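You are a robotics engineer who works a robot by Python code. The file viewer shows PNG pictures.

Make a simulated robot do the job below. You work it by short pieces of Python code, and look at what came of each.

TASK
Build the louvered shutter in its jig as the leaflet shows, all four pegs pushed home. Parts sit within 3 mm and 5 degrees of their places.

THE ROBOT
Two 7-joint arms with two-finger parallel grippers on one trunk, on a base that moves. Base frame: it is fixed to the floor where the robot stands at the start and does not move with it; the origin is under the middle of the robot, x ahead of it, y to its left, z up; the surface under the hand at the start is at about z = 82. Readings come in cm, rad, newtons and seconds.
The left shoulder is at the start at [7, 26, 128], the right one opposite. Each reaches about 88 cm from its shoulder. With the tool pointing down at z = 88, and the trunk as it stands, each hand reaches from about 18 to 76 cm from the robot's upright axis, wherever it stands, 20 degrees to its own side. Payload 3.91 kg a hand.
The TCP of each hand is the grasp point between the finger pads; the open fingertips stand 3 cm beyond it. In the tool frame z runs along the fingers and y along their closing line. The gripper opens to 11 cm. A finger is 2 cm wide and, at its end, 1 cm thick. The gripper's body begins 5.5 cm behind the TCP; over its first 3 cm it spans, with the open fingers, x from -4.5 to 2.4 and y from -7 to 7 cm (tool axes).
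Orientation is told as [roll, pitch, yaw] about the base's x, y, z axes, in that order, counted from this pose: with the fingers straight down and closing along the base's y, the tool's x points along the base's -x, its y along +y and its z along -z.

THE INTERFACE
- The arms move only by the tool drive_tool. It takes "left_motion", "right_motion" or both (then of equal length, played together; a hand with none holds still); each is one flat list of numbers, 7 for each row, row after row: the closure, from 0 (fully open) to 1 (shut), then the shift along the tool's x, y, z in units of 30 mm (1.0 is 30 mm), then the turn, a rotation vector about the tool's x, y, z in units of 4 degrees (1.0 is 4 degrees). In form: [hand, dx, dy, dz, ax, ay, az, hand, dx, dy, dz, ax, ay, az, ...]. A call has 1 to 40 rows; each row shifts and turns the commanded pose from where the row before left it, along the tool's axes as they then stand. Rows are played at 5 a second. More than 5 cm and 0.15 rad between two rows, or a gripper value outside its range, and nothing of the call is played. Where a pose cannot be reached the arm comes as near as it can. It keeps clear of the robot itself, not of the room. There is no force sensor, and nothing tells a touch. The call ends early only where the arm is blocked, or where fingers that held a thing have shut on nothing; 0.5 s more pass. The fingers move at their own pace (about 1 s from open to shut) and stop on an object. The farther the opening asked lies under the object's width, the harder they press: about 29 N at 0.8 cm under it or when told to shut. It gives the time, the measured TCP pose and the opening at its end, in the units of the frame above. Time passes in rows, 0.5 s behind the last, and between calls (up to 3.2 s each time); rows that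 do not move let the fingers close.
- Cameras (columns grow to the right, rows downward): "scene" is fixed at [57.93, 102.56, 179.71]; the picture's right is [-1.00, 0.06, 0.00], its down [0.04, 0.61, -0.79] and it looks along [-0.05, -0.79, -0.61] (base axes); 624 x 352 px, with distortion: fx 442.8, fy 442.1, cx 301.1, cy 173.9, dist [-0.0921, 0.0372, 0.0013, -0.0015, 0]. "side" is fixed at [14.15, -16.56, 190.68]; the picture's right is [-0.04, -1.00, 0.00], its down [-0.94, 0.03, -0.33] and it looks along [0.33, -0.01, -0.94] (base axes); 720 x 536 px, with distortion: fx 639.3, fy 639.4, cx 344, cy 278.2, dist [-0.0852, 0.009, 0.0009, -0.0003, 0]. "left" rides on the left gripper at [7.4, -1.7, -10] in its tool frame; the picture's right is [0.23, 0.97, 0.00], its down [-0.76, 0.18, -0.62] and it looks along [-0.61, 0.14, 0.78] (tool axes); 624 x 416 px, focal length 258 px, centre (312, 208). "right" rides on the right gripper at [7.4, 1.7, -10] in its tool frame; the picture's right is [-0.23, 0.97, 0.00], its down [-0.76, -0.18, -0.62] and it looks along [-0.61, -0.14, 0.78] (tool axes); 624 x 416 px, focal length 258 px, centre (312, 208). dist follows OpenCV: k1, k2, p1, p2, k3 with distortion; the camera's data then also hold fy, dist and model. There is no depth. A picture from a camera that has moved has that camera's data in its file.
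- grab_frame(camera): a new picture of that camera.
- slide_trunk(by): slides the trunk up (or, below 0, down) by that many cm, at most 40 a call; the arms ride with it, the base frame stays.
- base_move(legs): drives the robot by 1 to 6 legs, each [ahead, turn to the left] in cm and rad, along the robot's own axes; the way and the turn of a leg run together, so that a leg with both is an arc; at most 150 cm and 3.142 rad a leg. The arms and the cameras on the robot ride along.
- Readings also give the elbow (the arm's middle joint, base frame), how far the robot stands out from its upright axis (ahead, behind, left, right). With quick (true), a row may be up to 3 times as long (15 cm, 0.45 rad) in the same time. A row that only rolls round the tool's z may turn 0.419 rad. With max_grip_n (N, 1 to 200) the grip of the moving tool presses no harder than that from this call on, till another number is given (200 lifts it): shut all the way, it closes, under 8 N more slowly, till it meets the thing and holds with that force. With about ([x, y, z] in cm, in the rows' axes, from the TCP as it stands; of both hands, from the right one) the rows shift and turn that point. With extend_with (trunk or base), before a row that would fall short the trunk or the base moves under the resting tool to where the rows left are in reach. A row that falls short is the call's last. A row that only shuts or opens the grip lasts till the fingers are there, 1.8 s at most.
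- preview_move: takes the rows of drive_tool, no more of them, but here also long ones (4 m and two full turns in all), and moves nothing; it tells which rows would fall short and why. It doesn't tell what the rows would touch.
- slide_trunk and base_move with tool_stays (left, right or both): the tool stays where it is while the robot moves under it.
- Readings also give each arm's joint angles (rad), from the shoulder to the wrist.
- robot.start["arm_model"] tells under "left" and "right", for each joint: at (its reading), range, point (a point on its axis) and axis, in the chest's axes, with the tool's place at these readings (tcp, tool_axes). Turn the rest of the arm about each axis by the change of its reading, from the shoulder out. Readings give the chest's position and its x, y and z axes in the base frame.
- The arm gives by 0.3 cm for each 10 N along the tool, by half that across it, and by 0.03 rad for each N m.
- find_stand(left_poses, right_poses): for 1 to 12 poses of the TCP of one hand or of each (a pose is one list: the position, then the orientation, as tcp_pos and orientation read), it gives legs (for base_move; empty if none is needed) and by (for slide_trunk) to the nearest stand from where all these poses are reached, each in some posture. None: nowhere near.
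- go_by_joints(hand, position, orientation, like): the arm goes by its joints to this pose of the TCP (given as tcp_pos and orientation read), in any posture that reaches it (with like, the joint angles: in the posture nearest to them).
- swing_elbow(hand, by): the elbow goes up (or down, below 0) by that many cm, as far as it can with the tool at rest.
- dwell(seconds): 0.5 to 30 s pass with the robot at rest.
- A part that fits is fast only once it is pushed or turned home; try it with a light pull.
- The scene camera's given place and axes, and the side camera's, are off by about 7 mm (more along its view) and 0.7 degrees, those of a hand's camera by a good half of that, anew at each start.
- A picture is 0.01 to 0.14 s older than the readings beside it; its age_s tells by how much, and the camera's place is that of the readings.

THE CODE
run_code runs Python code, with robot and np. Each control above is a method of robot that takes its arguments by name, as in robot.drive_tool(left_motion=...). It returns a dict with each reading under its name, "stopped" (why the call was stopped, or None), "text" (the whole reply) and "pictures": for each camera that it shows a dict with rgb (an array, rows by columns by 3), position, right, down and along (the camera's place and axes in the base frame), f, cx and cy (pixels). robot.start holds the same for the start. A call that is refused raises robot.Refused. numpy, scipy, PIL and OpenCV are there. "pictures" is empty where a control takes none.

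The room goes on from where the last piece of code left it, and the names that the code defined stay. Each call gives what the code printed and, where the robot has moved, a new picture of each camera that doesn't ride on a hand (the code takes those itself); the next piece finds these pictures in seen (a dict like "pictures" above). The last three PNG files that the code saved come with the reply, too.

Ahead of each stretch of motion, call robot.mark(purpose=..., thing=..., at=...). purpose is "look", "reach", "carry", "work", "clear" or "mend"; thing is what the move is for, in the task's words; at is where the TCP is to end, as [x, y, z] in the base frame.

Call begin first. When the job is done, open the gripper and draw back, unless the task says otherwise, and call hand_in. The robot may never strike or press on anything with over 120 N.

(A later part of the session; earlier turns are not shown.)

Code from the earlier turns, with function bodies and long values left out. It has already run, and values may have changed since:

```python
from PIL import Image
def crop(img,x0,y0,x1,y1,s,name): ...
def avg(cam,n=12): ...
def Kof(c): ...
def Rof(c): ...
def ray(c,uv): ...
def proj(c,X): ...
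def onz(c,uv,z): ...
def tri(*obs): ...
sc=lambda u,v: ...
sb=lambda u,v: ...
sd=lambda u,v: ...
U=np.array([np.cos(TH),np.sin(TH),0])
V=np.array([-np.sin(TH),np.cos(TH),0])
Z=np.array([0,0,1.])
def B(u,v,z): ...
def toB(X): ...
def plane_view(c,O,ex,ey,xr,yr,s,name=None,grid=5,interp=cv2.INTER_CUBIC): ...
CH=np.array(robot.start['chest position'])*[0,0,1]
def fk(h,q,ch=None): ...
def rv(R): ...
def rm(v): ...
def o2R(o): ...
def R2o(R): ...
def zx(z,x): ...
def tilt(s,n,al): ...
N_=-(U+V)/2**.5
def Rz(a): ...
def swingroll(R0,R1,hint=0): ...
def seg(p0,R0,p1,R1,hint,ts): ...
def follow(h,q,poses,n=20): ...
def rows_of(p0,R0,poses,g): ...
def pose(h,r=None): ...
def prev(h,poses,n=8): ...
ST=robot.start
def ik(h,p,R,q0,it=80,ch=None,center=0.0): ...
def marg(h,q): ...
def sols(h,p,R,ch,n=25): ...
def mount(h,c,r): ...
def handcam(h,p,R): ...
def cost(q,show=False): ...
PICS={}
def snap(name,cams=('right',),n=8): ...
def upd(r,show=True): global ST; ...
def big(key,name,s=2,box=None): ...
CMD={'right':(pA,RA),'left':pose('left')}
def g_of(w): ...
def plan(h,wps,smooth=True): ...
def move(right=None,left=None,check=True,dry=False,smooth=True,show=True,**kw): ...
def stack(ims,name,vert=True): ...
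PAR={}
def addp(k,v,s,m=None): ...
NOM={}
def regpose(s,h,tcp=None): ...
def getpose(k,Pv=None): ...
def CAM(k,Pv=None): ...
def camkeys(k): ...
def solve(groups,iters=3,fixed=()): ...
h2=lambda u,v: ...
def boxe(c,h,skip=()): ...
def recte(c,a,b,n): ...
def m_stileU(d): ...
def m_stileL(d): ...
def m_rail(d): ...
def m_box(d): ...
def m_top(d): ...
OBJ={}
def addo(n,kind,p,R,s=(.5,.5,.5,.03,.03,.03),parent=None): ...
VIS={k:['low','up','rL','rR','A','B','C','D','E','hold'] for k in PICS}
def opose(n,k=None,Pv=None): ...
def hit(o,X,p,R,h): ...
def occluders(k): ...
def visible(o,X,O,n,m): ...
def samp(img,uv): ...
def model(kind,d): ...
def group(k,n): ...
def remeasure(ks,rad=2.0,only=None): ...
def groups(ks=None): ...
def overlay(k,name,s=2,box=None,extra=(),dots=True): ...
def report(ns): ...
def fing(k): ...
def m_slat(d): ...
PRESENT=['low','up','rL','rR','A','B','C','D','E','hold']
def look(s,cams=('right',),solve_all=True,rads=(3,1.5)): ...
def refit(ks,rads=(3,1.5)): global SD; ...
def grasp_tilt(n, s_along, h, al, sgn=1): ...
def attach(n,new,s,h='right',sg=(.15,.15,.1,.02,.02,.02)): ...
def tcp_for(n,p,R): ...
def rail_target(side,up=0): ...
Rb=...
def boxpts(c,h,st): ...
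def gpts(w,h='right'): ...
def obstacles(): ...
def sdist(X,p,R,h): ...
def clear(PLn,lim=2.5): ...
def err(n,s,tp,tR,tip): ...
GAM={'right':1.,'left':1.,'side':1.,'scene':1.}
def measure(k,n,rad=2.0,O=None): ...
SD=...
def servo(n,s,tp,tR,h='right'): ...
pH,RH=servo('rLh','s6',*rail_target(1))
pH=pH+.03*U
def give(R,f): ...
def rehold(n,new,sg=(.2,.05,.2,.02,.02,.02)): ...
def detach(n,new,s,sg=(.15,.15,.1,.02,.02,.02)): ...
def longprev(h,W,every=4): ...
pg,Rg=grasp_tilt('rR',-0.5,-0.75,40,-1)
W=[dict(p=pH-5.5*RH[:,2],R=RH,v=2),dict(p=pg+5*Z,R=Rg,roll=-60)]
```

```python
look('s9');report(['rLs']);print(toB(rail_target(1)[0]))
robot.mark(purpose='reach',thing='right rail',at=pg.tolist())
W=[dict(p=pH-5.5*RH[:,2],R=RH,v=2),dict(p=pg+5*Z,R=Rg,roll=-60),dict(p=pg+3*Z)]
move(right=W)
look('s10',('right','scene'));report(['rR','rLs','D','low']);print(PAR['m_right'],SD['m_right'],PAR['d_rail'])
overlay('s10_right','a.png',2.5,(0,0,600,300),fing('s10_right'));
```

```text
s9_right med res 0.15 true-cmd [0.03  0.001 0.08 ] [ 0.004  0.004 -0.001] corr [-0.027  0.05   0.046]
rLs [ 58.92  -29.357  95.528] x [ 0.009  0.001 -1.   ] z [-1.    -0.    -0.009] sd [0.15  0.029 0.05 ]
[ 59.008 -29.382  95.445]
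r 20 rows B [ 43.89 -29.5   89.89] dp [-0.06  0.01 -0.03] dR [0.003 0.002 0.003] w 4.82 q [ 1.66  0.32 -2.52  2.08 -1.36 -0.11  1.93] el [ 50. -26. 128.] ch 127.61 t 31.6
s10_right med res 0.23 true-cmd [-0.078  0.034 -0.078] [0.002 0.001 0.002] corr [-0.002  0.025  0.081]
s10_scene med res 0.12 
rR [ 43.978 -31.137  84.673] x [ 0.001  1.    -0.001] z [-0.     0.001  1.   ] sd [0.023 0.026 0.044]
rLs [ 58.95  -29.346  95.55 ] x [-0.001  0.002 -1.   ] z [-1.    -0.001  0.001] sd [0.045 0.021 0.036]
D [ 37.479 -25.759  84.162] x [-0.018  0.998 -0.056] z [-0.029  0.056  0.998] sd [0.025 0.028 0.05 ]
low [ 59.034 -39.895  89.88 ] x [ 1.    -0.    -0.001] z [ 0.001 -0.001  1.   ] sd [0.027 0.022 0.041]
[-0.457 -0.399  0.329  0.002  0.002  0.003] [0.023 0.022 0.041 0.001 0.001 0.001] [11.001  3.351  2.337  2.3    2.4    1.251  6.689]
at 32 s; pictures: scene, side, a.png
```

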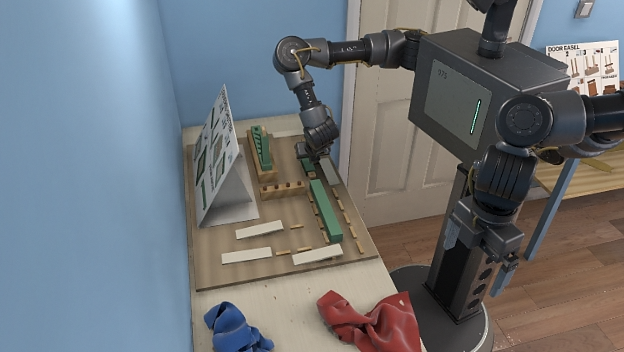

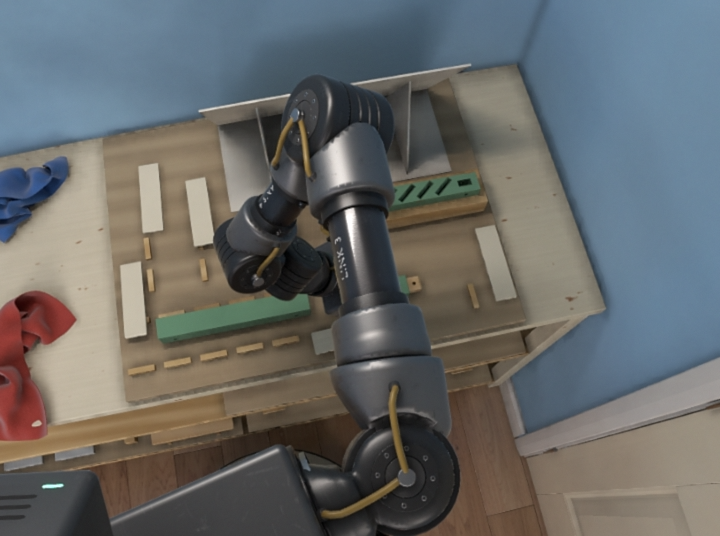

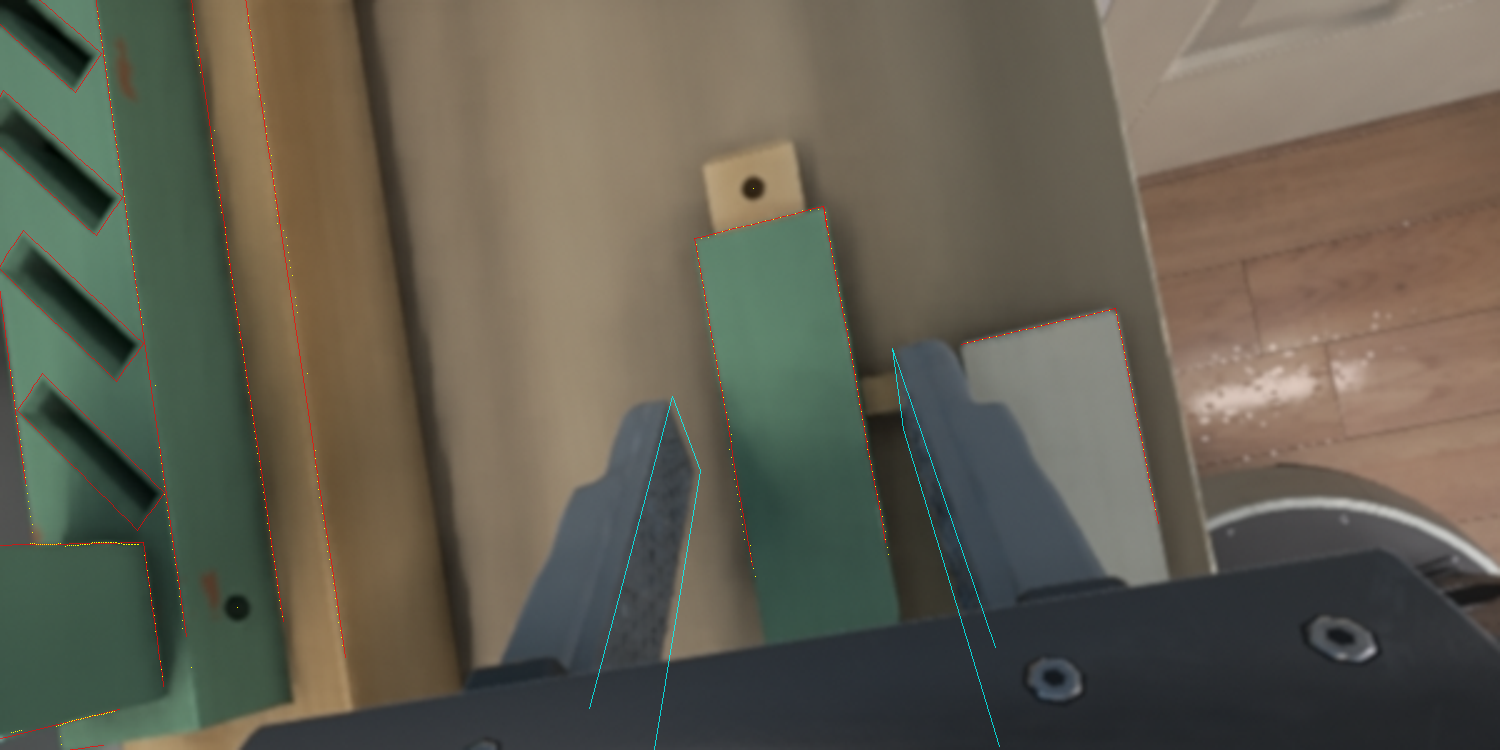

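```python
for c in GAM: addp('k_'+c,np.zeros(4),[.01,.02,1.5,1.5] if c in NOM else [.002,.002,.5,.5])
_CAM0=CAM
def CAM(k,Pv=None):
    o=_CAM0(k,Pv);x=(Pv or PAR)['k_'+o['cam']]
    o['fy']=o.get('fy',o['f'])*(1+x[0]);o['f']=o['f']*(1+x[0]);o['dist']=o.get('dist',np.zeros(5))+np.array([x[1],0,0,0,0]);o['cx']=o['cx']+x[2];o['cy']=o['cy']+x[3];return o
def camkeys(k):
    c=PICS[k]['cam'];return ['m_'+c,'k_'+c]+(['t_'+k] if c in NOM else [])
for _ in range(3): remeasure(list(PICS),1.5);SD=solve(groups(),2)
print({k:round(float(np.median(np.abs(np.concatenate([g[1](PAR) for g in groups([k])])))),2) for k in PICS})
print(PAR['k_right'],SD['k_right'],PAR['m_right']);print(PAR['d_stileL'],PAR['d_rail'],PAR['d_slat'])
report(['low','rLs','rR','rL','rLh']);err('rLh','s7',*rail_target(1),7.8);err('rLh2','s8',*rail_target(1),7.8)
def zoom(k,box,s,gain=1.6):
    a=np.clip(PICS[k]['rgb'][box[1]:box[3],box[0]:box[2]].astype(float)*gain,0,255).astype(np.uint8);return Image.fromarray(a).resize((a.shape[1]*s,a.shape[0]*s),Image.BICUBIC)
stack([zoom('s10_right',(0,190,120,310),6),overlay('s10_right',None,6,(0,190,120,310))],'a.png',False)
stack([zoom('s7_right',(255,5,355,90),7),zoom('s9_right',(255,5,355,90),7)],'b.png',False)
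p,R=opose('low')
stack([plane_view(CAM('s7_right'),p-.61*U+10.53*V,V,Z,(3,-3),(3,-2),120,None,.5),plane_view(CAM('s9_right'),p-1.815*U+10.53*V,V,Z,(3,-3),(2,-3),120,None,.5)],'c.png',False);
```

```text
{'s0_left': 0.06, 's0_right': 0.08, 's0_scene': 0.12, 's0_side': 0.1, 's1_left': 0.08, 's1_right': 0.1, 's2_right': 0.13, 's3_right': 0.04, 's4_right': 0.16, 's5_right': 0.32, 's6_right': 0.2, 's6_scene': 0.12, 's7_right': 0.15, 's8_right': 0.15, 's9_right': 0.13, 's10_right': 0.17, 's10_scene': 0.13}
[ 0.001 -0.001  0.424  0.076] [0.001 0.    0.249 0.204] [-0.432 -0.367  0.334  0.001  0.003  0.003]
[ 3.6   26.044  2.276 10.533  1.208  2.425  3.303  0.698  4.2    1.05   6.726 28.747  4.2    1.191] [11.007  3.351  2.333  2.3    2.4    1.248  6.69 ] [14.15   3.811  0.6  ]
low [ 59.031 -39.904  89.875] x [ 1.    -0.001 -0.001] z [ 0.001 -0.001  1.   ] sd [0.027 0.023 0.041]
rLs [ 58.957 -29.351  95.532] x [ 0.002  0.002 -1.   ] z [-1.    -0.    -0.002] sd [0.045 0.021 0.036]
rR [ 43.972 -31.137  84.676] x [ 0.001  1.    -0.001] z [-0.     0.001  1.   ] sd [0.023 0.026 0.044]
rL [77.56  11.874 84.693] x [ 0.999 -0.034 -0.   ] z [0. 0. 1.] sd [0.043 0.033 0.045]
rLh [0.095 0.022 2.939] x [0.642 0.001 0.767] z [ 0.767 -0.001 -0.642] sd [0.043 0.021 0.039]
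centre err [ 0.005 -0.031  1.241] tip err [-0.016 -0.003  1.241] rot err deg [0.203 0.152 0.054]
centre err [-0.038  0.01   0.108] tip err [0.01  0.034 0.108] rot err deg [ 0.174 -0.348 -0.173]
at 32 s; pictures: a.png, b.png, c.png
```

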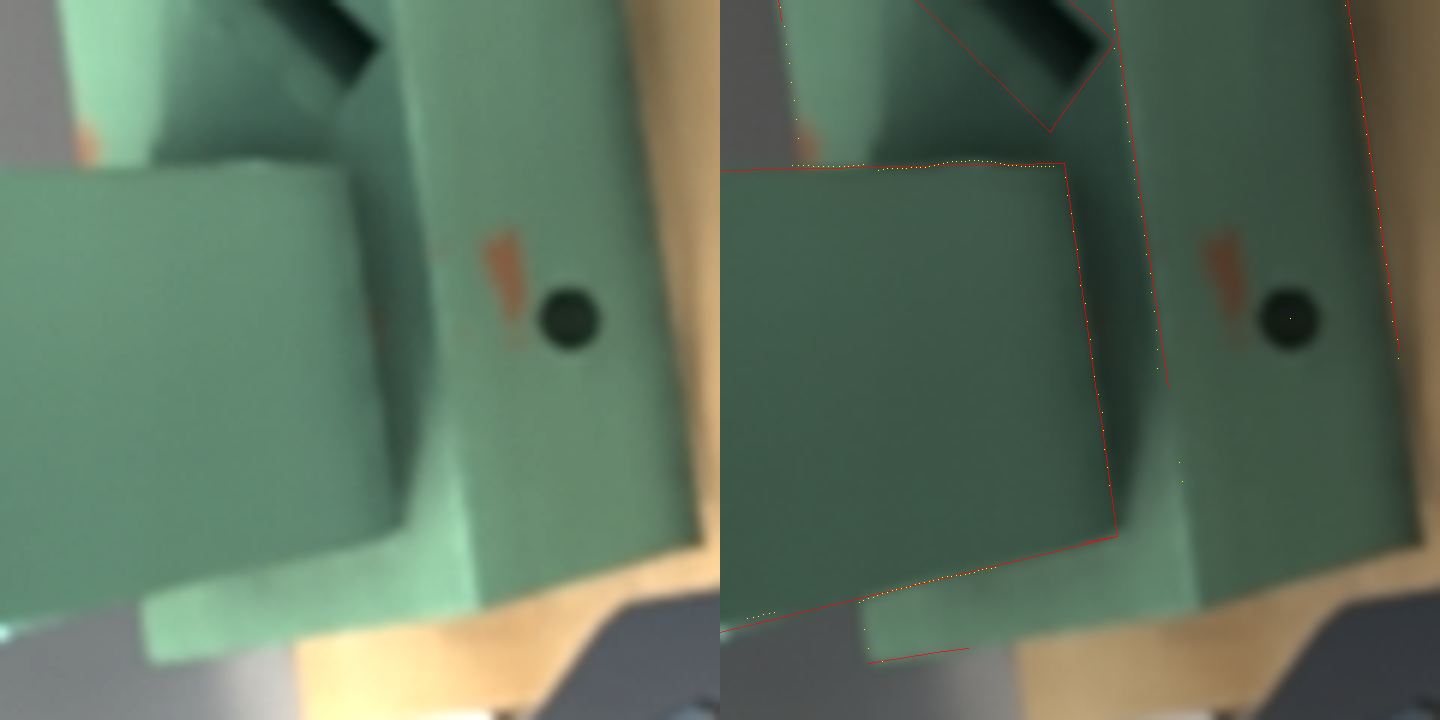

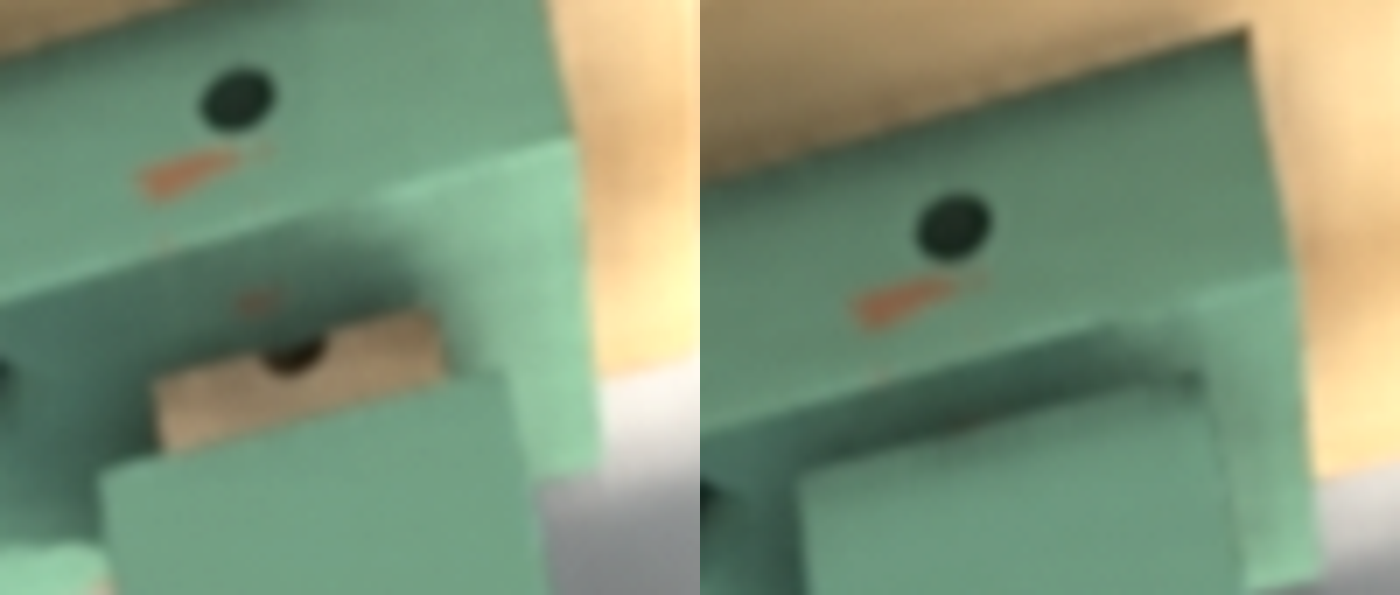

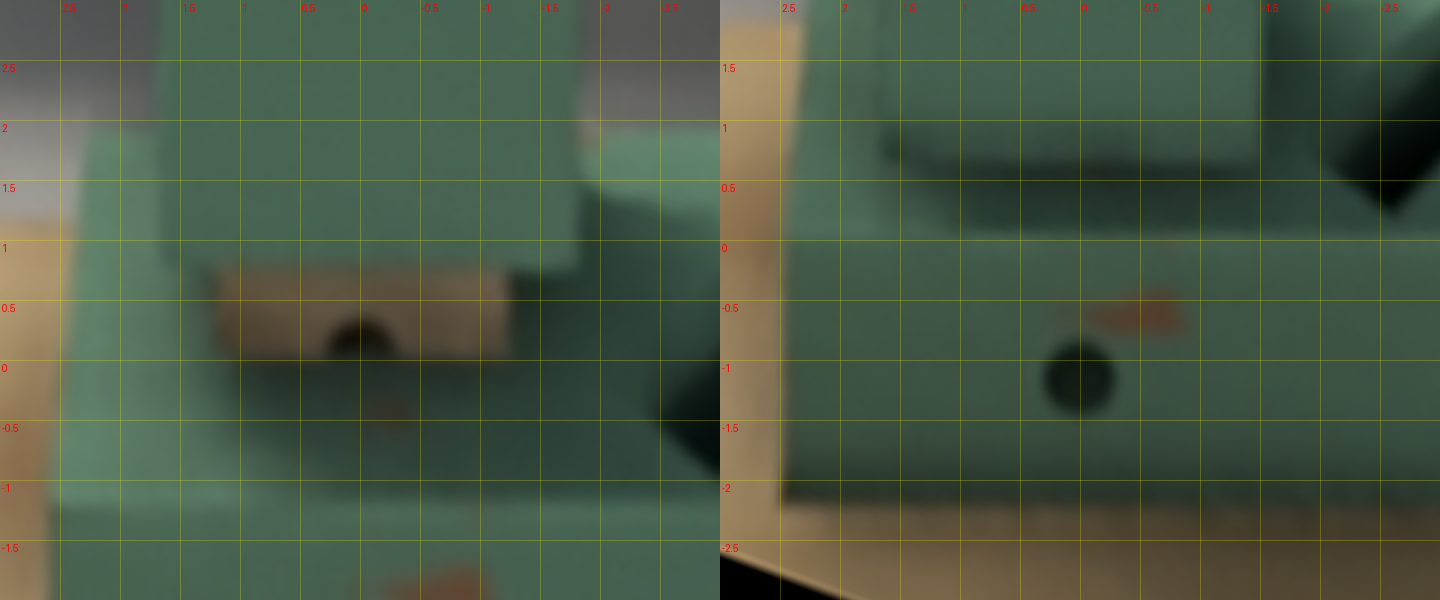

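```python
ZB=83.55
pg,Rg=grasp_tilt('rR',-0.5,-0.7,40,-1);pg=pg+.06*U
move(right=[dict(p=pg,R=Rg,v=1.2)])
move(right=[dict(g=1.0)],check=False)
look('s11',solve_all=False);attach('rR','rRh','s11');VIS['s11_right']=list(PRESENT);refit(['s11_right'],(4,2,1.5));report(['rRh']);print(PAR['o_rRh'])
ph,Rh=tcp_for('rRh',*rail_target(-1,3.4));print(toB(ph))
Rm=seg(pg,Rg,ph,Rh,60,[.5])
W=[dict(p=pg+4*Z,v=2),dict(p=B(47,-42,100),R=Rm[0][1],roll=30),dict(p=ph,R=Rh,roll=30)]
clear(move(right=W,dry=True))
overlay('s11_right','a.png',2.5,(0,0,600,300));
```

```text
r 4 rows B [ 43.98 -29.4   86.9 ] dp [-0.06  0.07 -0.02] dR [0.003 0.002 0.005] w 4.82 q [ 1.59  0.3  -2.55  1.99 -1.33 -0.14  1.9 ] el [ 50. -25. 126.] ch 127.56 t 32.8
r 1 rows B [ 43.99 -29.39  86.88] dp [-0.05  0.08 -0.04] dR [0.003 0.002 0.005] w 3.3 q [ 1.59  0.3  -2.55  1.99 -1.33 -0.14  1.9 ] el [ 50. -25. 126.] ch 127.56 t 33.5
s11_right med res 0.16 true-cmd [0.015 0.116 0.021] [0.002 0.    0.001] corr [0.008 0.014 0.007]
rRh [-0.044  0.015  2.778] x [-0.769 -0.004 -0.64 ] z [ 0.639  0.01  -0.769] sd [0.036 0.023 0.049]
[ 0.04  -0.076  0.103 -0.008  0.003 -0.001]
[ 56.865 -50.408  97.006]
19 rows; right hand would fall short: row 4, 5, 6, 7, 8, 9, 10, 11, 12, 13, 14, 15, 16, 17, 18, 19 (row 4: joint 3, 5 at its end (1 is at the shoulder); short by 0.6 cm and 0.035 rad; another posture of the arm reaches the last pose; with extend_with the robot looks for a place from which the rows are in reach)
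right clear {('fing', 'board'): (1.42, 0), ('fing', 'bearer'): (1.16, 0), ('fing', 'D'): (1.81, 0), ('part', 'board'): (1.0, 0), ('part', 'bearer'): (0.31, 0), ('body', 'board'): (-5.51, 18), ('body', 'D'): (2.45, 14), ('body', 'bearer'): (0.07, 15), ('body', 'E'): (-0.24, 18), ('part', 'low'): (1.1, 18), ('body', 'low'): (1.66, 18)}
at 34 s; pictures: scene, side, a.png
```

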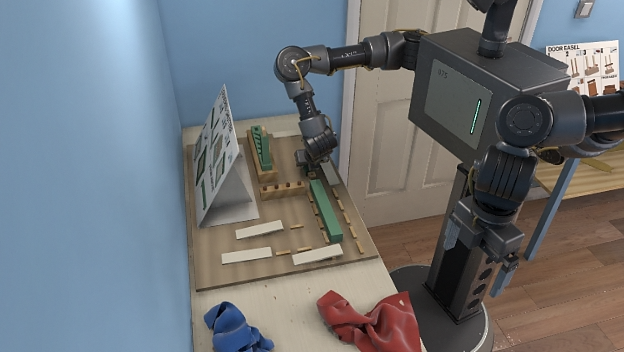

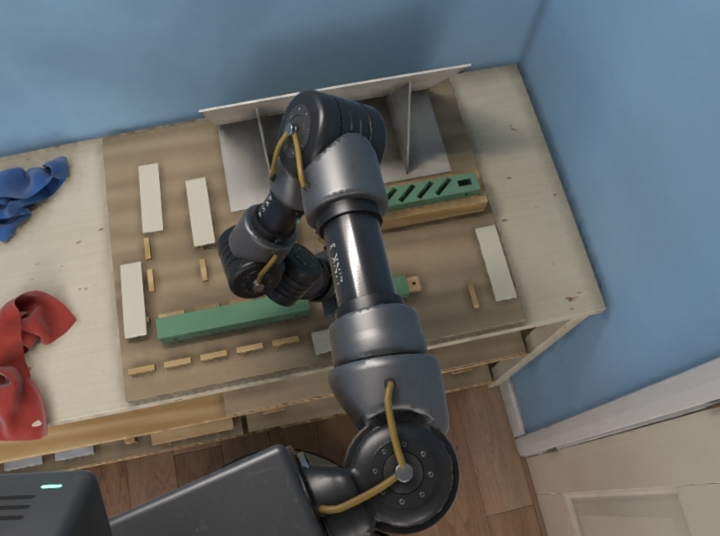

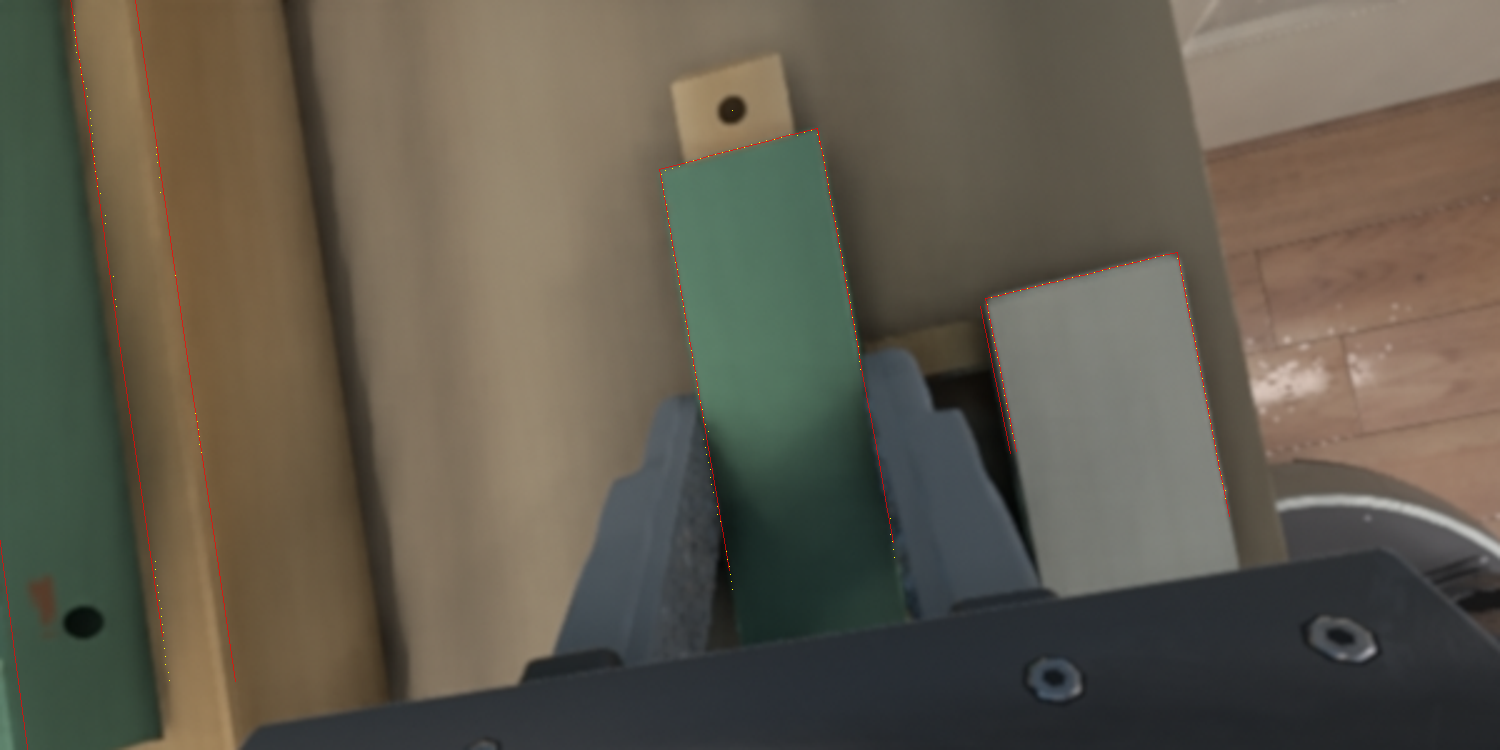

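```python
def attach(n,new,s,h='right',sg=(.15,.15,.1,.02,.02,.02)):
    p,R=opose(n,s+'_x');p0,R0_=getpose('t_'+s+'_'+h)
    if OBJ[n][0] in('rail','slat') and R[:,0]@(R0_[:,0]+R0_[:,2])<0: R=R@Rz(np.pi)
    addo(new,OBJ[n][0],R0_.T@(p-p0),R0_.T@R,sg,h);PRESENT.remove(n);PRESENT.append(new)
PRESENT.remove('rRh');PRESENT.append('rR');attach('rR','rRh','s11');refit(['s11_right'],(4,2,1.5))
ph,Rh=tcp_for('rRh',*rail_target(-1,3.3));print(toB(ph),toB(Rh[:,2]))
Rm=seg(pg,Rg,ph,Rh,60,[.45])
W=[dict(p=pg+4*Z,v=2),dict(p=B(47.5,-41,99),R=Rm[0][1],roll=30),dict(p=ph+1*Z-1*U,R=Rh,roll=30),dict(p=ph)]
clear(move(right=W,dry=True))
assert Rh[2,2]<-.6
robot.mark(purpose='carry',thing='right rail',at=(ph-3.3*Z).tolist())
move(right=W)
look('s12',('right','scene'));err('rRh','s12',*rail_target(-1),7.8)
overlay('s12_right','a.png',2.4,(0,0,624,300));
```

```text
s11_right med res 0.16 true-cmd [0.015 0.116 0.02 ] [0.002 0.    0.001] corr [0.008 0.014 0.008]
[ 56.865 -50.466 100.392] [ 0.768  0.004 -0.64 ]
20 rows; every row is in reach
right clear {('fing', 'board'): (1.42, 0), ('fing', 'bearer'): (1.16, 0), ('fing', 'D'): (1.81, 0), ('part', 'board'): (1.0, 0), ('part', 'bearer'): (0.31, 0), ('part', 'low'): (1.0, 19)}
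r 20 rows B [ 56.8  -50.5  100.34] dp [-0.06 -0.04 -0.05] dR [-0.001  0.    -0.   ] w 3.34 q [ 1.92  1.78 -2.23  2.   -0.42 -0.45  1.68] el [ 16. -62. 124.] ch 127.53 t 38.3
s12_right med res 0.29 true-cmd [-0.019 -0.129 -0.03 ] [ 0.001  0.001 -0.001] corr [-0.001 -0.092 -0.041]
s12_scene med res 0.13 
centre err [-0.043 -0.182  3.286] tip err [-0.073 -0.163  3.286] rot err deg [0.139 0.22  0.042]
at 38 s; pictures: scene, side, a.png
```

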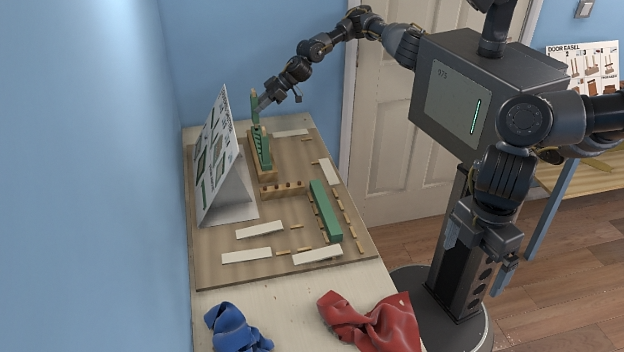

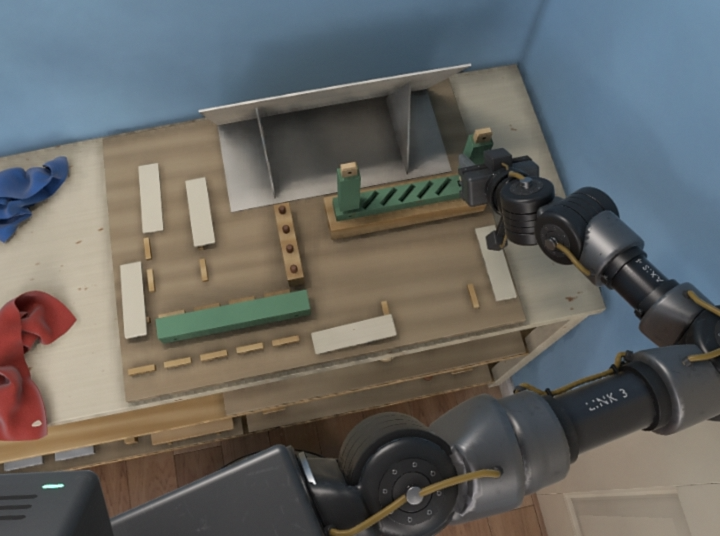

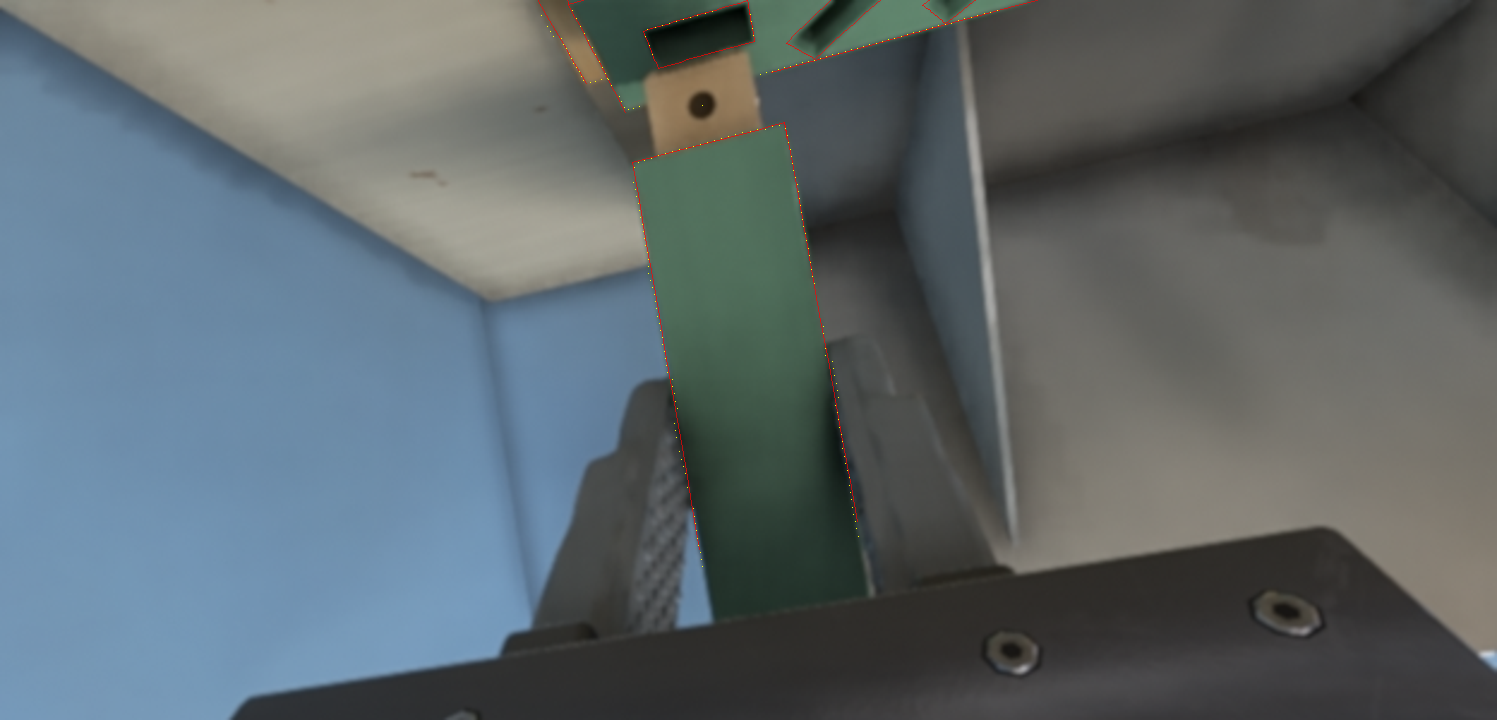

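```python
p,R=opose('low');m=p-R[:,1]*PAR['d_stileL'][3]
stack([plane_view(CAM('s12_right'),m-.61*U,V,Z,(3,-3),(4,-1),120,None,.5),plane_view(CAM('s6_right'),m+21.06*V-.61*U,V,Z,(3,-3),(4,-1),120,None,.5)],'c.png',False);report(['low','rRh']);print(PAR['d_stileL'])
```

```text
low [ 59.04  -39.886  89.856] x [ 1.    -0.001 -0.001] z [ 0.001 -0.     1.   ] sd [0.025 0.021 0.033]
rRh [-0.049 -0.006  2.742] x [0.771 0.005 0.637] z [ 0.637  0.008 -0.771] sd [0.032 0.021 0.041]
[ 3.597 26.017  2.273 10.522  1.203  2.427  3.303  0.698  4.2    1.05   6.722 28.733  4.198  1.188]
at 38 s; pictures: c.png
```

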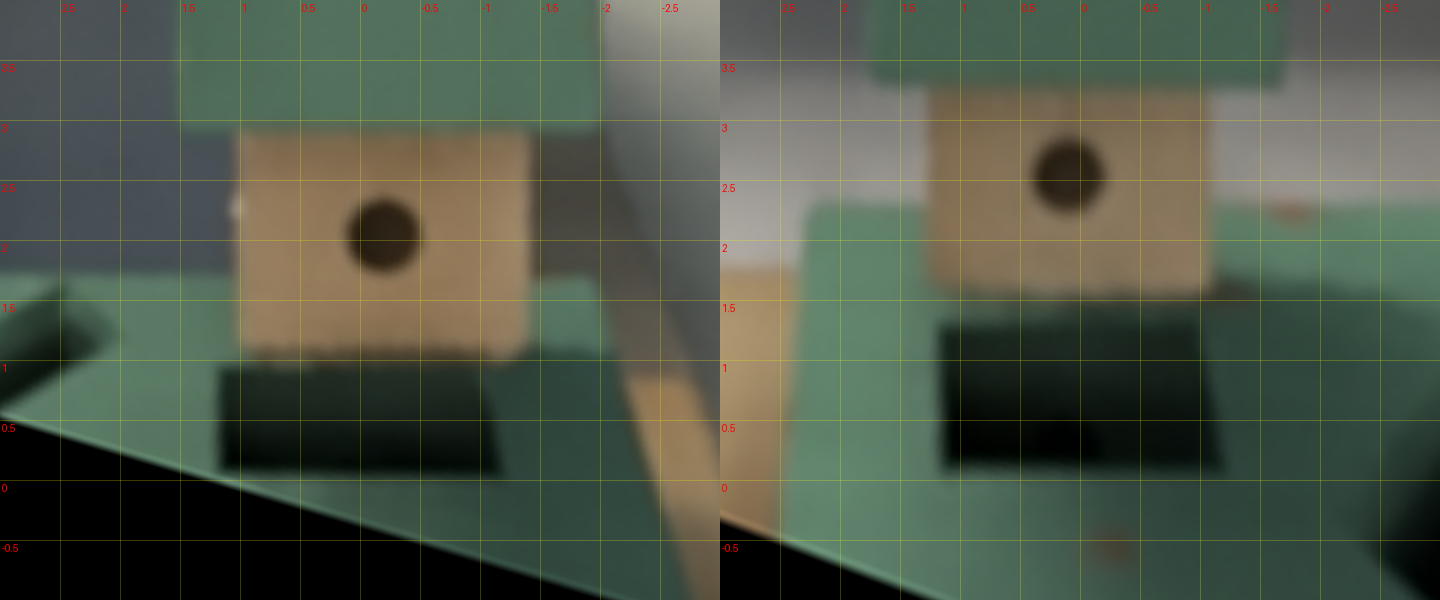

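```python
pH,RH=servo('rRh','s12',*rail_target(-1));pH=pH+.01*V-.02*U
move(right=[dict(p=pH+2.8*Z,R=RH),dict(p=pH+0.9*Z,v=.4)])
rehold('rRh','rRh2');look('s13');err('rRh2','s13',*rail_target(-1),7.8);print(PAR['o_rRh2'])
assert (opose('rRh2','s13_x')[0]-rail_target(-1)[0])[2]<1.15
robot.mark(purpose='work',thing='right rail',at=pH.tolist())
move(right=[dict(p=pH+.07*Z,v=.45),dict(p=pH+.07*Z+give(RH,-22*Z),v=.25)])
look('s14');err('rRh2','s14',*rail_target(-1),7.8)
overlay('s14_right','a.png',3.2,(100,0,560,260));
```

```text
r 7 rows B [ 56.79 -50.29  97.93] dp [-0.09 -0.02 -0.07] dR [0.002 0.004 0.002] w 3.34 q [ 1.7   1.72 -2.18  1.97 -0.23 -0.45  1.68] el [ 18. -61. 125.] ch 127.53 t 40.1
s13_right med res 0.21 true-cmd [-0.034 -0.11   0.016] [0.003 0.005 0.   ] corr [-0.029 -0.09   0.009]
centre err [-0.083  0.006  1.031] tip err [-0.233  0.05   1.032] rot err deg [0.331 1.098 0.42 ]
[-0.096  0.008  0.048 -0.006 -0.015 -0.004]
r 5 rows B [ 56.87 -50.39  97.11] dp [-0.17 -0.12  0.41] dR [ 0.001 -0.005 -0.003] w 3.34 q [ 1.68  1.7  -2.22  1.96 -0.17 -0.45  1.67] el [ 18. -61. 125.] ch 127.45 t 41.4
s14_right med res 0.20 true-cmd [-0.196 -0.102  0.418] [ 0.002 -0.003 -0.004] corr [ 0.081 -0.021 -0.042]
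centre err [-0.09  -0.001  0.159] tip err [-0.196  0.04   0.16 ] rot err deg [0.308 0.779 0.484]
at 41 s; pictures: scene, side, a.png
```

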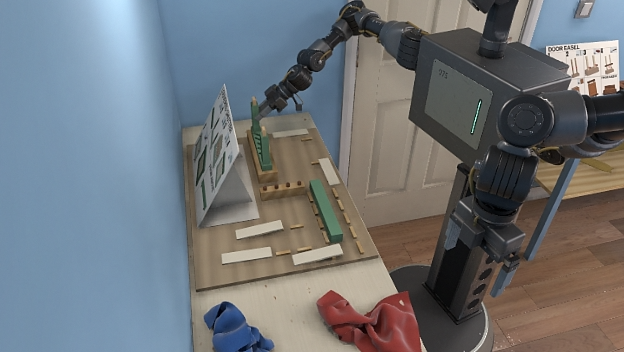

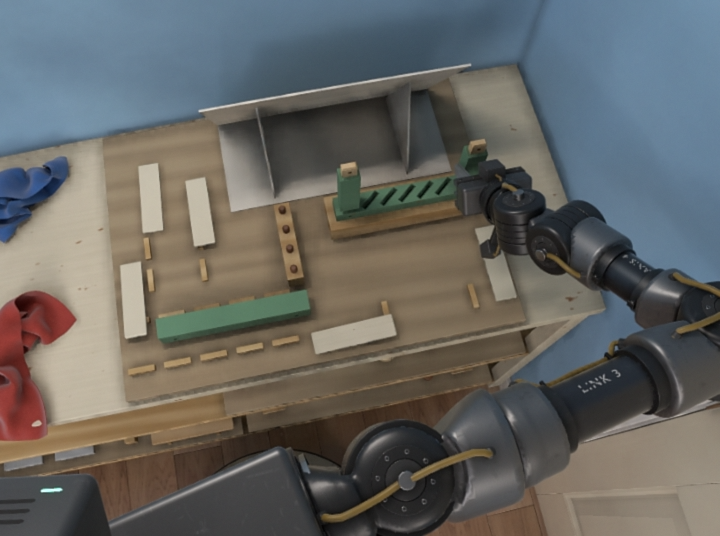

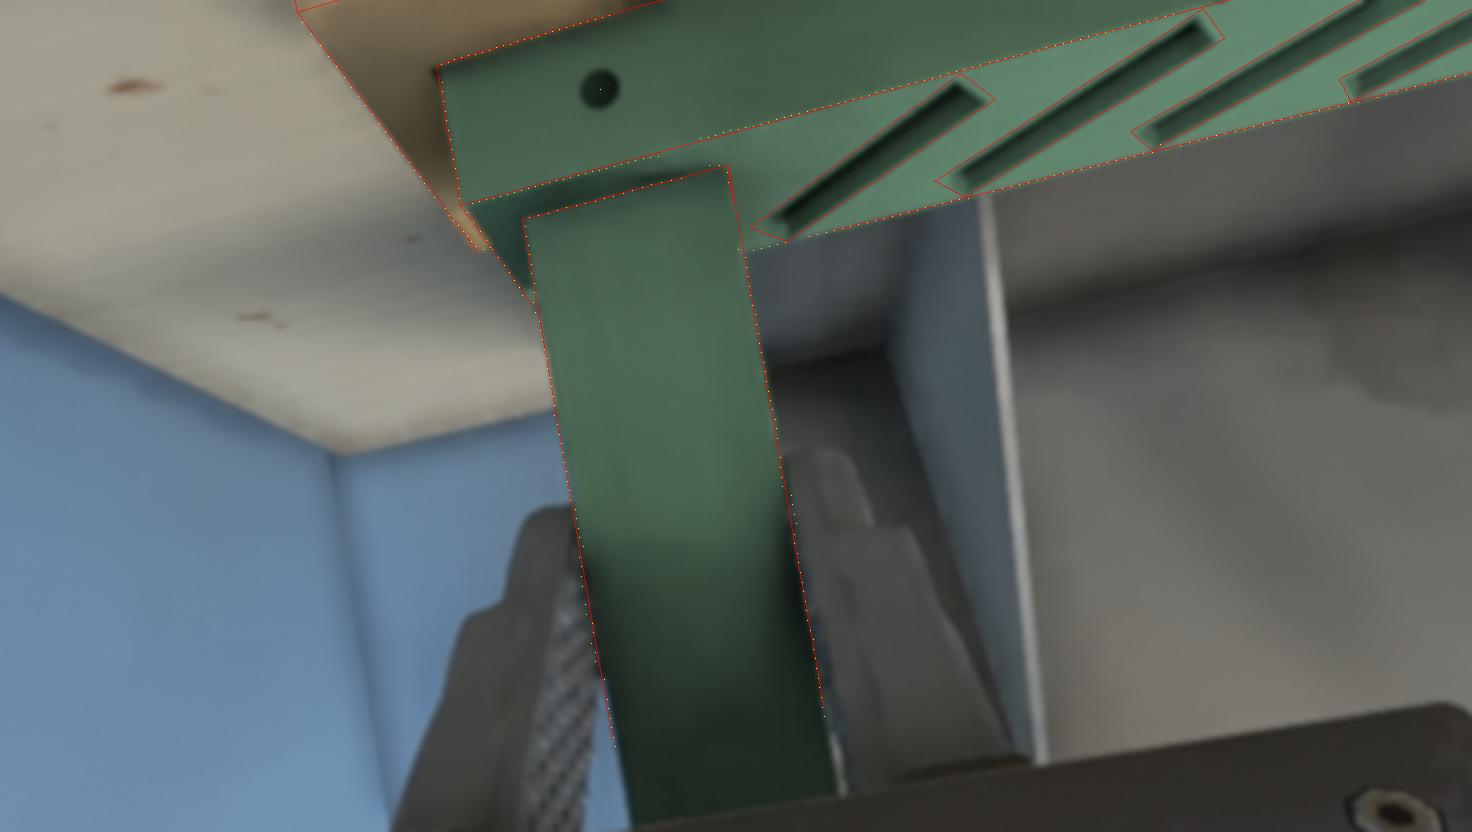

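```python
robot.mark(purpose='clear',thing='right rail',at=(pH-5*RH[:,2]).tolist())
move(right=[dict(p=pH),dict(g=g_of(5.0))],check=False)
PRESENT.remove('rRh2');addo('rRs','rail',*rail_target(-1,.05),(.1,.05,.05,.01,.01,.01));PRESENT.append('rRs')
def slot_target(k,up=0):
    p,R=opose('low');an=np.radians(40);n=-(R[:,0]*np.cos(an)+R[:,1]*np.sin(an))
    return p+R[:,1]*k*3.302+Z*(PAR['d_slat'][0]/2-1.6+up),zx(n*[1,1,0],-Z)
pg,Rg=grasp_tilt('E',-2.2,-0.28,50);print(toB(pg))
Rm=seg(pH,RH,pg,Rg,-180,[.6])
W=[dict(p=pH-6*RH[:,2],R=RH,v=2),dict(p=B(45,-53,98),R=Rm[0][1],roll=-110),dict(p=pg+2.5*Z,R=Rg,roll=-70)]
clear(move(right=W+[dict(p=pg)],dry=True));longprev('right',W+[dict(p=pg)])
```

```text
r 2 rows B [ 56.93 -50.26  97.03] dp [ 0.04  0.01 -0.07] dR [ 0.001 -0.005 -0.001] w 5.02 q [ 1.67  1.7  -2.21  1.96 -0.17 -0.46  1.67] el [ 18. -61. 125.] ch 127.43 t 42.0
[ 41.396 -53.344  86.174]
28 rows; every row is in reach
right clear {('fing', 'rRs'): (0.7, 0), ('fing', 'E'): (0.59, 27), ('fing', 'board'): (-0.07, 27), ('fing', 'bearer'): (1.21, 27)}
28 rows every row is in reach
0 [ 56. -50.  98.] [ 1.64  1.73 -2.15  1.99 -0.2  -0.46  1.67] 0.0 [ 17. -62. 126.]
4 [ 51. -51. 101.] [ 1.63  1.9  -2.03  2.13 -0.33 -0.46  1.45] 0.0 [ 11. -62. 125.]
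8 [ 49. -51. 100.] [ 1.59  1.95 -2.05  2.15 -0.26 -0.44  0.86] 0.0 [  9. -62. 126.]
12 [ 47. -52.  99.] [ 1.55  2.   -2.08  2.16 -0.2  -0.42  0.27] 0.0 [  7. -61. 126.]
16 [ 45. -53.  98.] [ 1.52  2.04 -2.11  2.16 -0.12 -0.38 -0.32] 0.0 [  6. -61. 127.]
20 [ 44. -53.  94.] [ 1.42  1.97 -2.27  2.12  0.15 -0.37 -0.95] 0.0 [  8. -62. 127.]
24 [ 42. -53.  90.] [ 0.98  1.77 -2.26  2.04  0.62 -0.37 -1.51] 0.0 [ 15. -62. 129.]
27 [ 41. -53.  86.] [ 0.68  1.61 -2.15  1.94  0.84 -0.39 -1.69] 0.0 [ 20. -61. 126.]
at 42 s; pictures: scene, side
```

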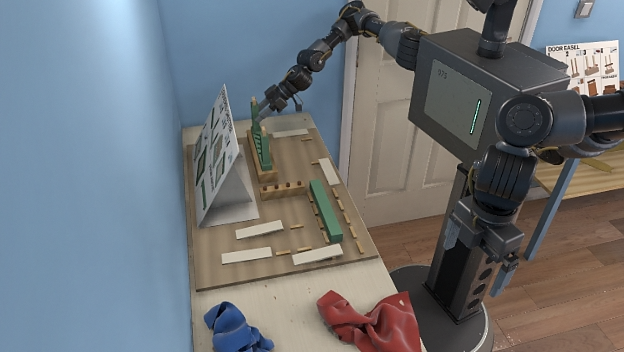

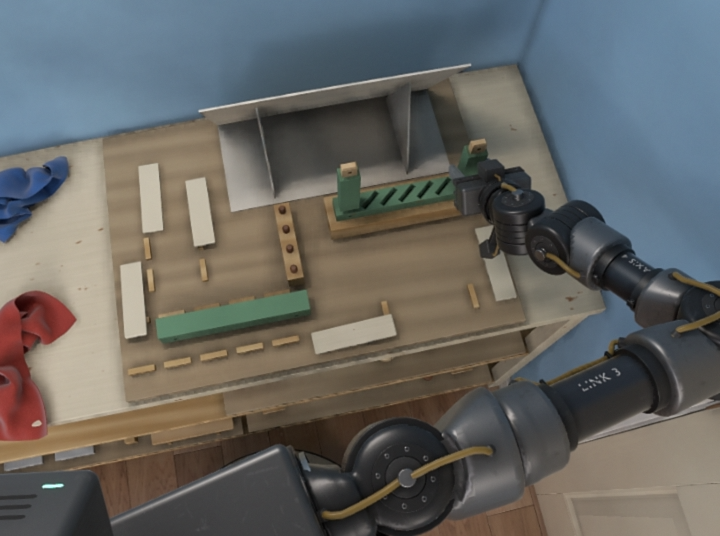

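```python
robot.mark(purpose='reach',thing='first slat',at=pg.tolist())
W[-1]['p']=pg+2*Z
move(right=W)
look('s15',('right','scene','side'),solve_all=False);VIS['s15_side']=['rLs','rRs'];refit(['s15_right','s15_scene','s15_side']);report(['E','A','rLs','rRs','low','rR','up']);print(PAR['m_right'],PAR['d_slat'],PAR['d_stileU'])
overlay('s15_right','a.png',2.4,(0,0,624,300),fing('s15_right'));
```

```text
r 27 rows B [ 41.32 -53.34  88.24] dp [-0.07  0.01  0.07] dR [0.002 0.    0.002] w 5.02 q [ 1.25  1.75 -2.55  2.    0.64 -0.35 -1.74] el [ 15. -62. 127.] ch 127.5 t 48.0
s15_right med res 0.10 true-cmd [-0.108 -0.007  0.073] [ 0.003 -0.     0.001] corr [-0.044  0.043  0.004]
s15_scene med res 0.13 
s15_side med res 0.14 
E [ 45.242 -53.349  83.791] x [ 1.    -0.005 -0.   ] z [ 0. -0.  1.] sd [0.026 0.022 0.034]
A [70.941  5.786 83.789] x [ 0.999 -0.035  0.   ] z [-0. -0.  1.] sd [0.03  0.027 0.034]
rLs [ 59.017 -29.344  95.507] x [-0.003  0.003 -1.   ] z [-1.    -0.002  0.003] sd [0.032 0.017 0.027]
rRs [ 59.047 -50.329  95.464] x [ 0.001  0.002 -1.   ] z [-1.     0.001 -0.001] sd [0.061 0.027 0.032]
low [ 59.033 -39.864  89.877] x [ 1.    -0.002 -0.001] z [0.001 0.    1.   ] sd [0.022 0.015 0.027]
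rR [ 43.993 -31.123  84.686] x [ 0.002  1.    -0.001] z [-0.     0.001  1.   ] sd [0.018 0.021 0.032]
up [44.485 -6.288 86.896] x [ 1.    -0.005  0.   ] z [-0.  0.  1.] sd [0.025 0.024 0.037]
[-0.438 -0.388  0.34   0.001  0.002  0.004] [14.136  3.811  0.6  ] [ 3.544 25.976  3.363]
at 48 s; pictures: scene, side, a.png
```

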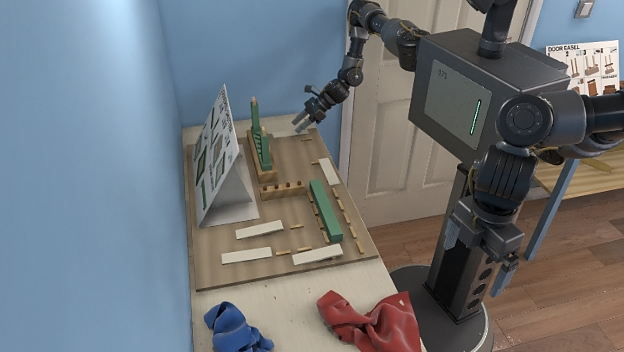

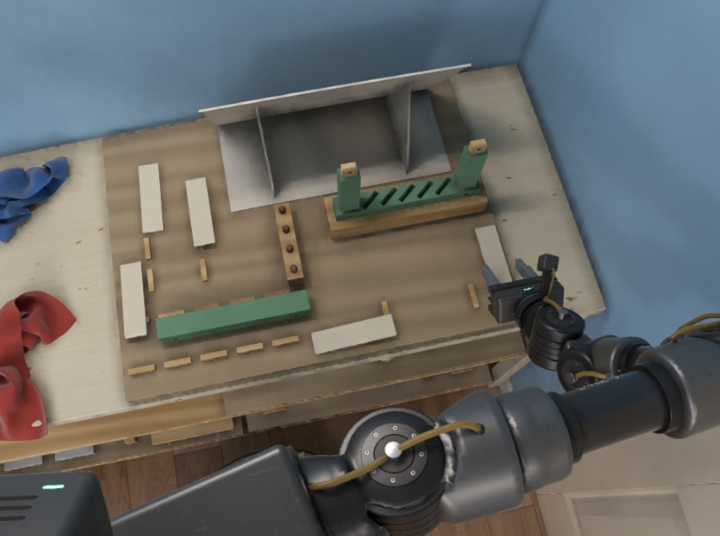

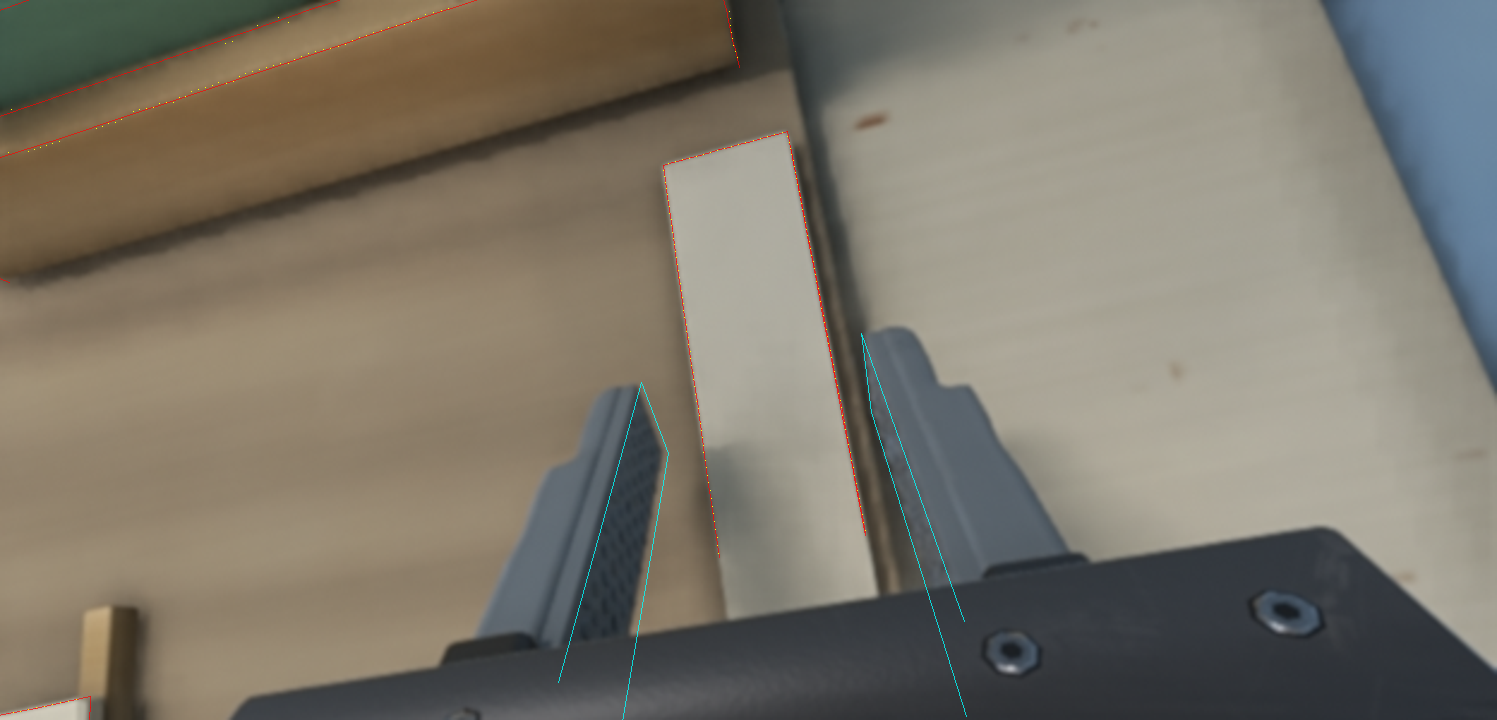

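```python
ZB=83.52
pg,Rg=grasp_tilt('E',-2.2,-0.27,50);pg=pg-.04*Z+.08*U
move(right=[dict(p=pg+.5*Z,R=Rg,v=.8),dict(p=pg,v=.3)])
move(right=[dict(g=1.0)],check=False)
look('s16',solve_all=False);attach('E','Eh','s16');VIS['s16_right']=list(PRESENT);refit(['s16_right'],(4,2,1.5));report(['Eh']);print(PAR['o_Eh'])
p,R=opose('Eh','s16_x');print(toB(p),toB(R[:,2]))
ph,Rh=tcp_for('Eh',*slot_target(2,2.5));print(toB(ph),toB(Rh[:,2]))
Rm=seg(pg,Rg,ph,Rh,150,[.6])
W=[dict(p=pg+3*Z,v=1.5),dict(p=B(45,-47,101),R=Rm[0][1],roll=90),dict(p=ph+1.5*Z+2*N_,R=Rh,roll=60),dict(p=ph,v=1.5)]
clear(move(right=W+[dict(p=ph-2.5*Z)],dry=True))
overlay('s16_right','a.png',2.4,(0,0,624,300),fing('s16_right'));
```

```text
r 5 rows B [ 41.33 -53.35  86.26] dp [-0.13 -0.02  0.08] dR [0.004 0.    0.   ] w 5.02 q [ 1.07  1.63 -2.51  1.94  0.8  -0.38 -1.7 ] el [ 19. -61. 126.] ch 127.69 t 49.4
r 1 rows B [ 41.37 -53.37  86.26] dp [-0.1  -0.04  0.08] dR [ 0.004 -0.002 -0.003] w 3.71 q [ 1.07  1.63 -2.51  1.94  0.8  -0.38 -1.7 ] el [ 19. -61. 126.] ch 127.69 t 50.3
s16_right med res 0.08 true-cmd [-0.085  0.012  0.066] [ 0.003 -0.001 -0.002] corr [-0.067  0.     0.036]
Eh [ 0.576 -0.029  4.641] x [0.646 0.001 0.764] z [ 0.764 -0.005 -0.646] sd [0.063 0.016 0.044]
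[ 0.086  0.043 -0.008 -0.001 -0.006 -0.004]
[ 45.311 -53.308  83.705] [-0.005  0.003  1.   ]
[ 57.049 -34.86  101.773] [ 0.498  0.411 -0.764]
26 rows; every row is in reach
right clear {('fing', 'board'): (0.71, 0), ('fing', 'bearer'): (2.2, 0), ('part', 'board'): (0.53, 0), ('part', 'low'): (-1.01, 25), ('fing', 'rLs'): (0.38, 25), ('part', 'rLs'): (0.57, 25)}
at 50 s; pictures: scene, side, a.png
```

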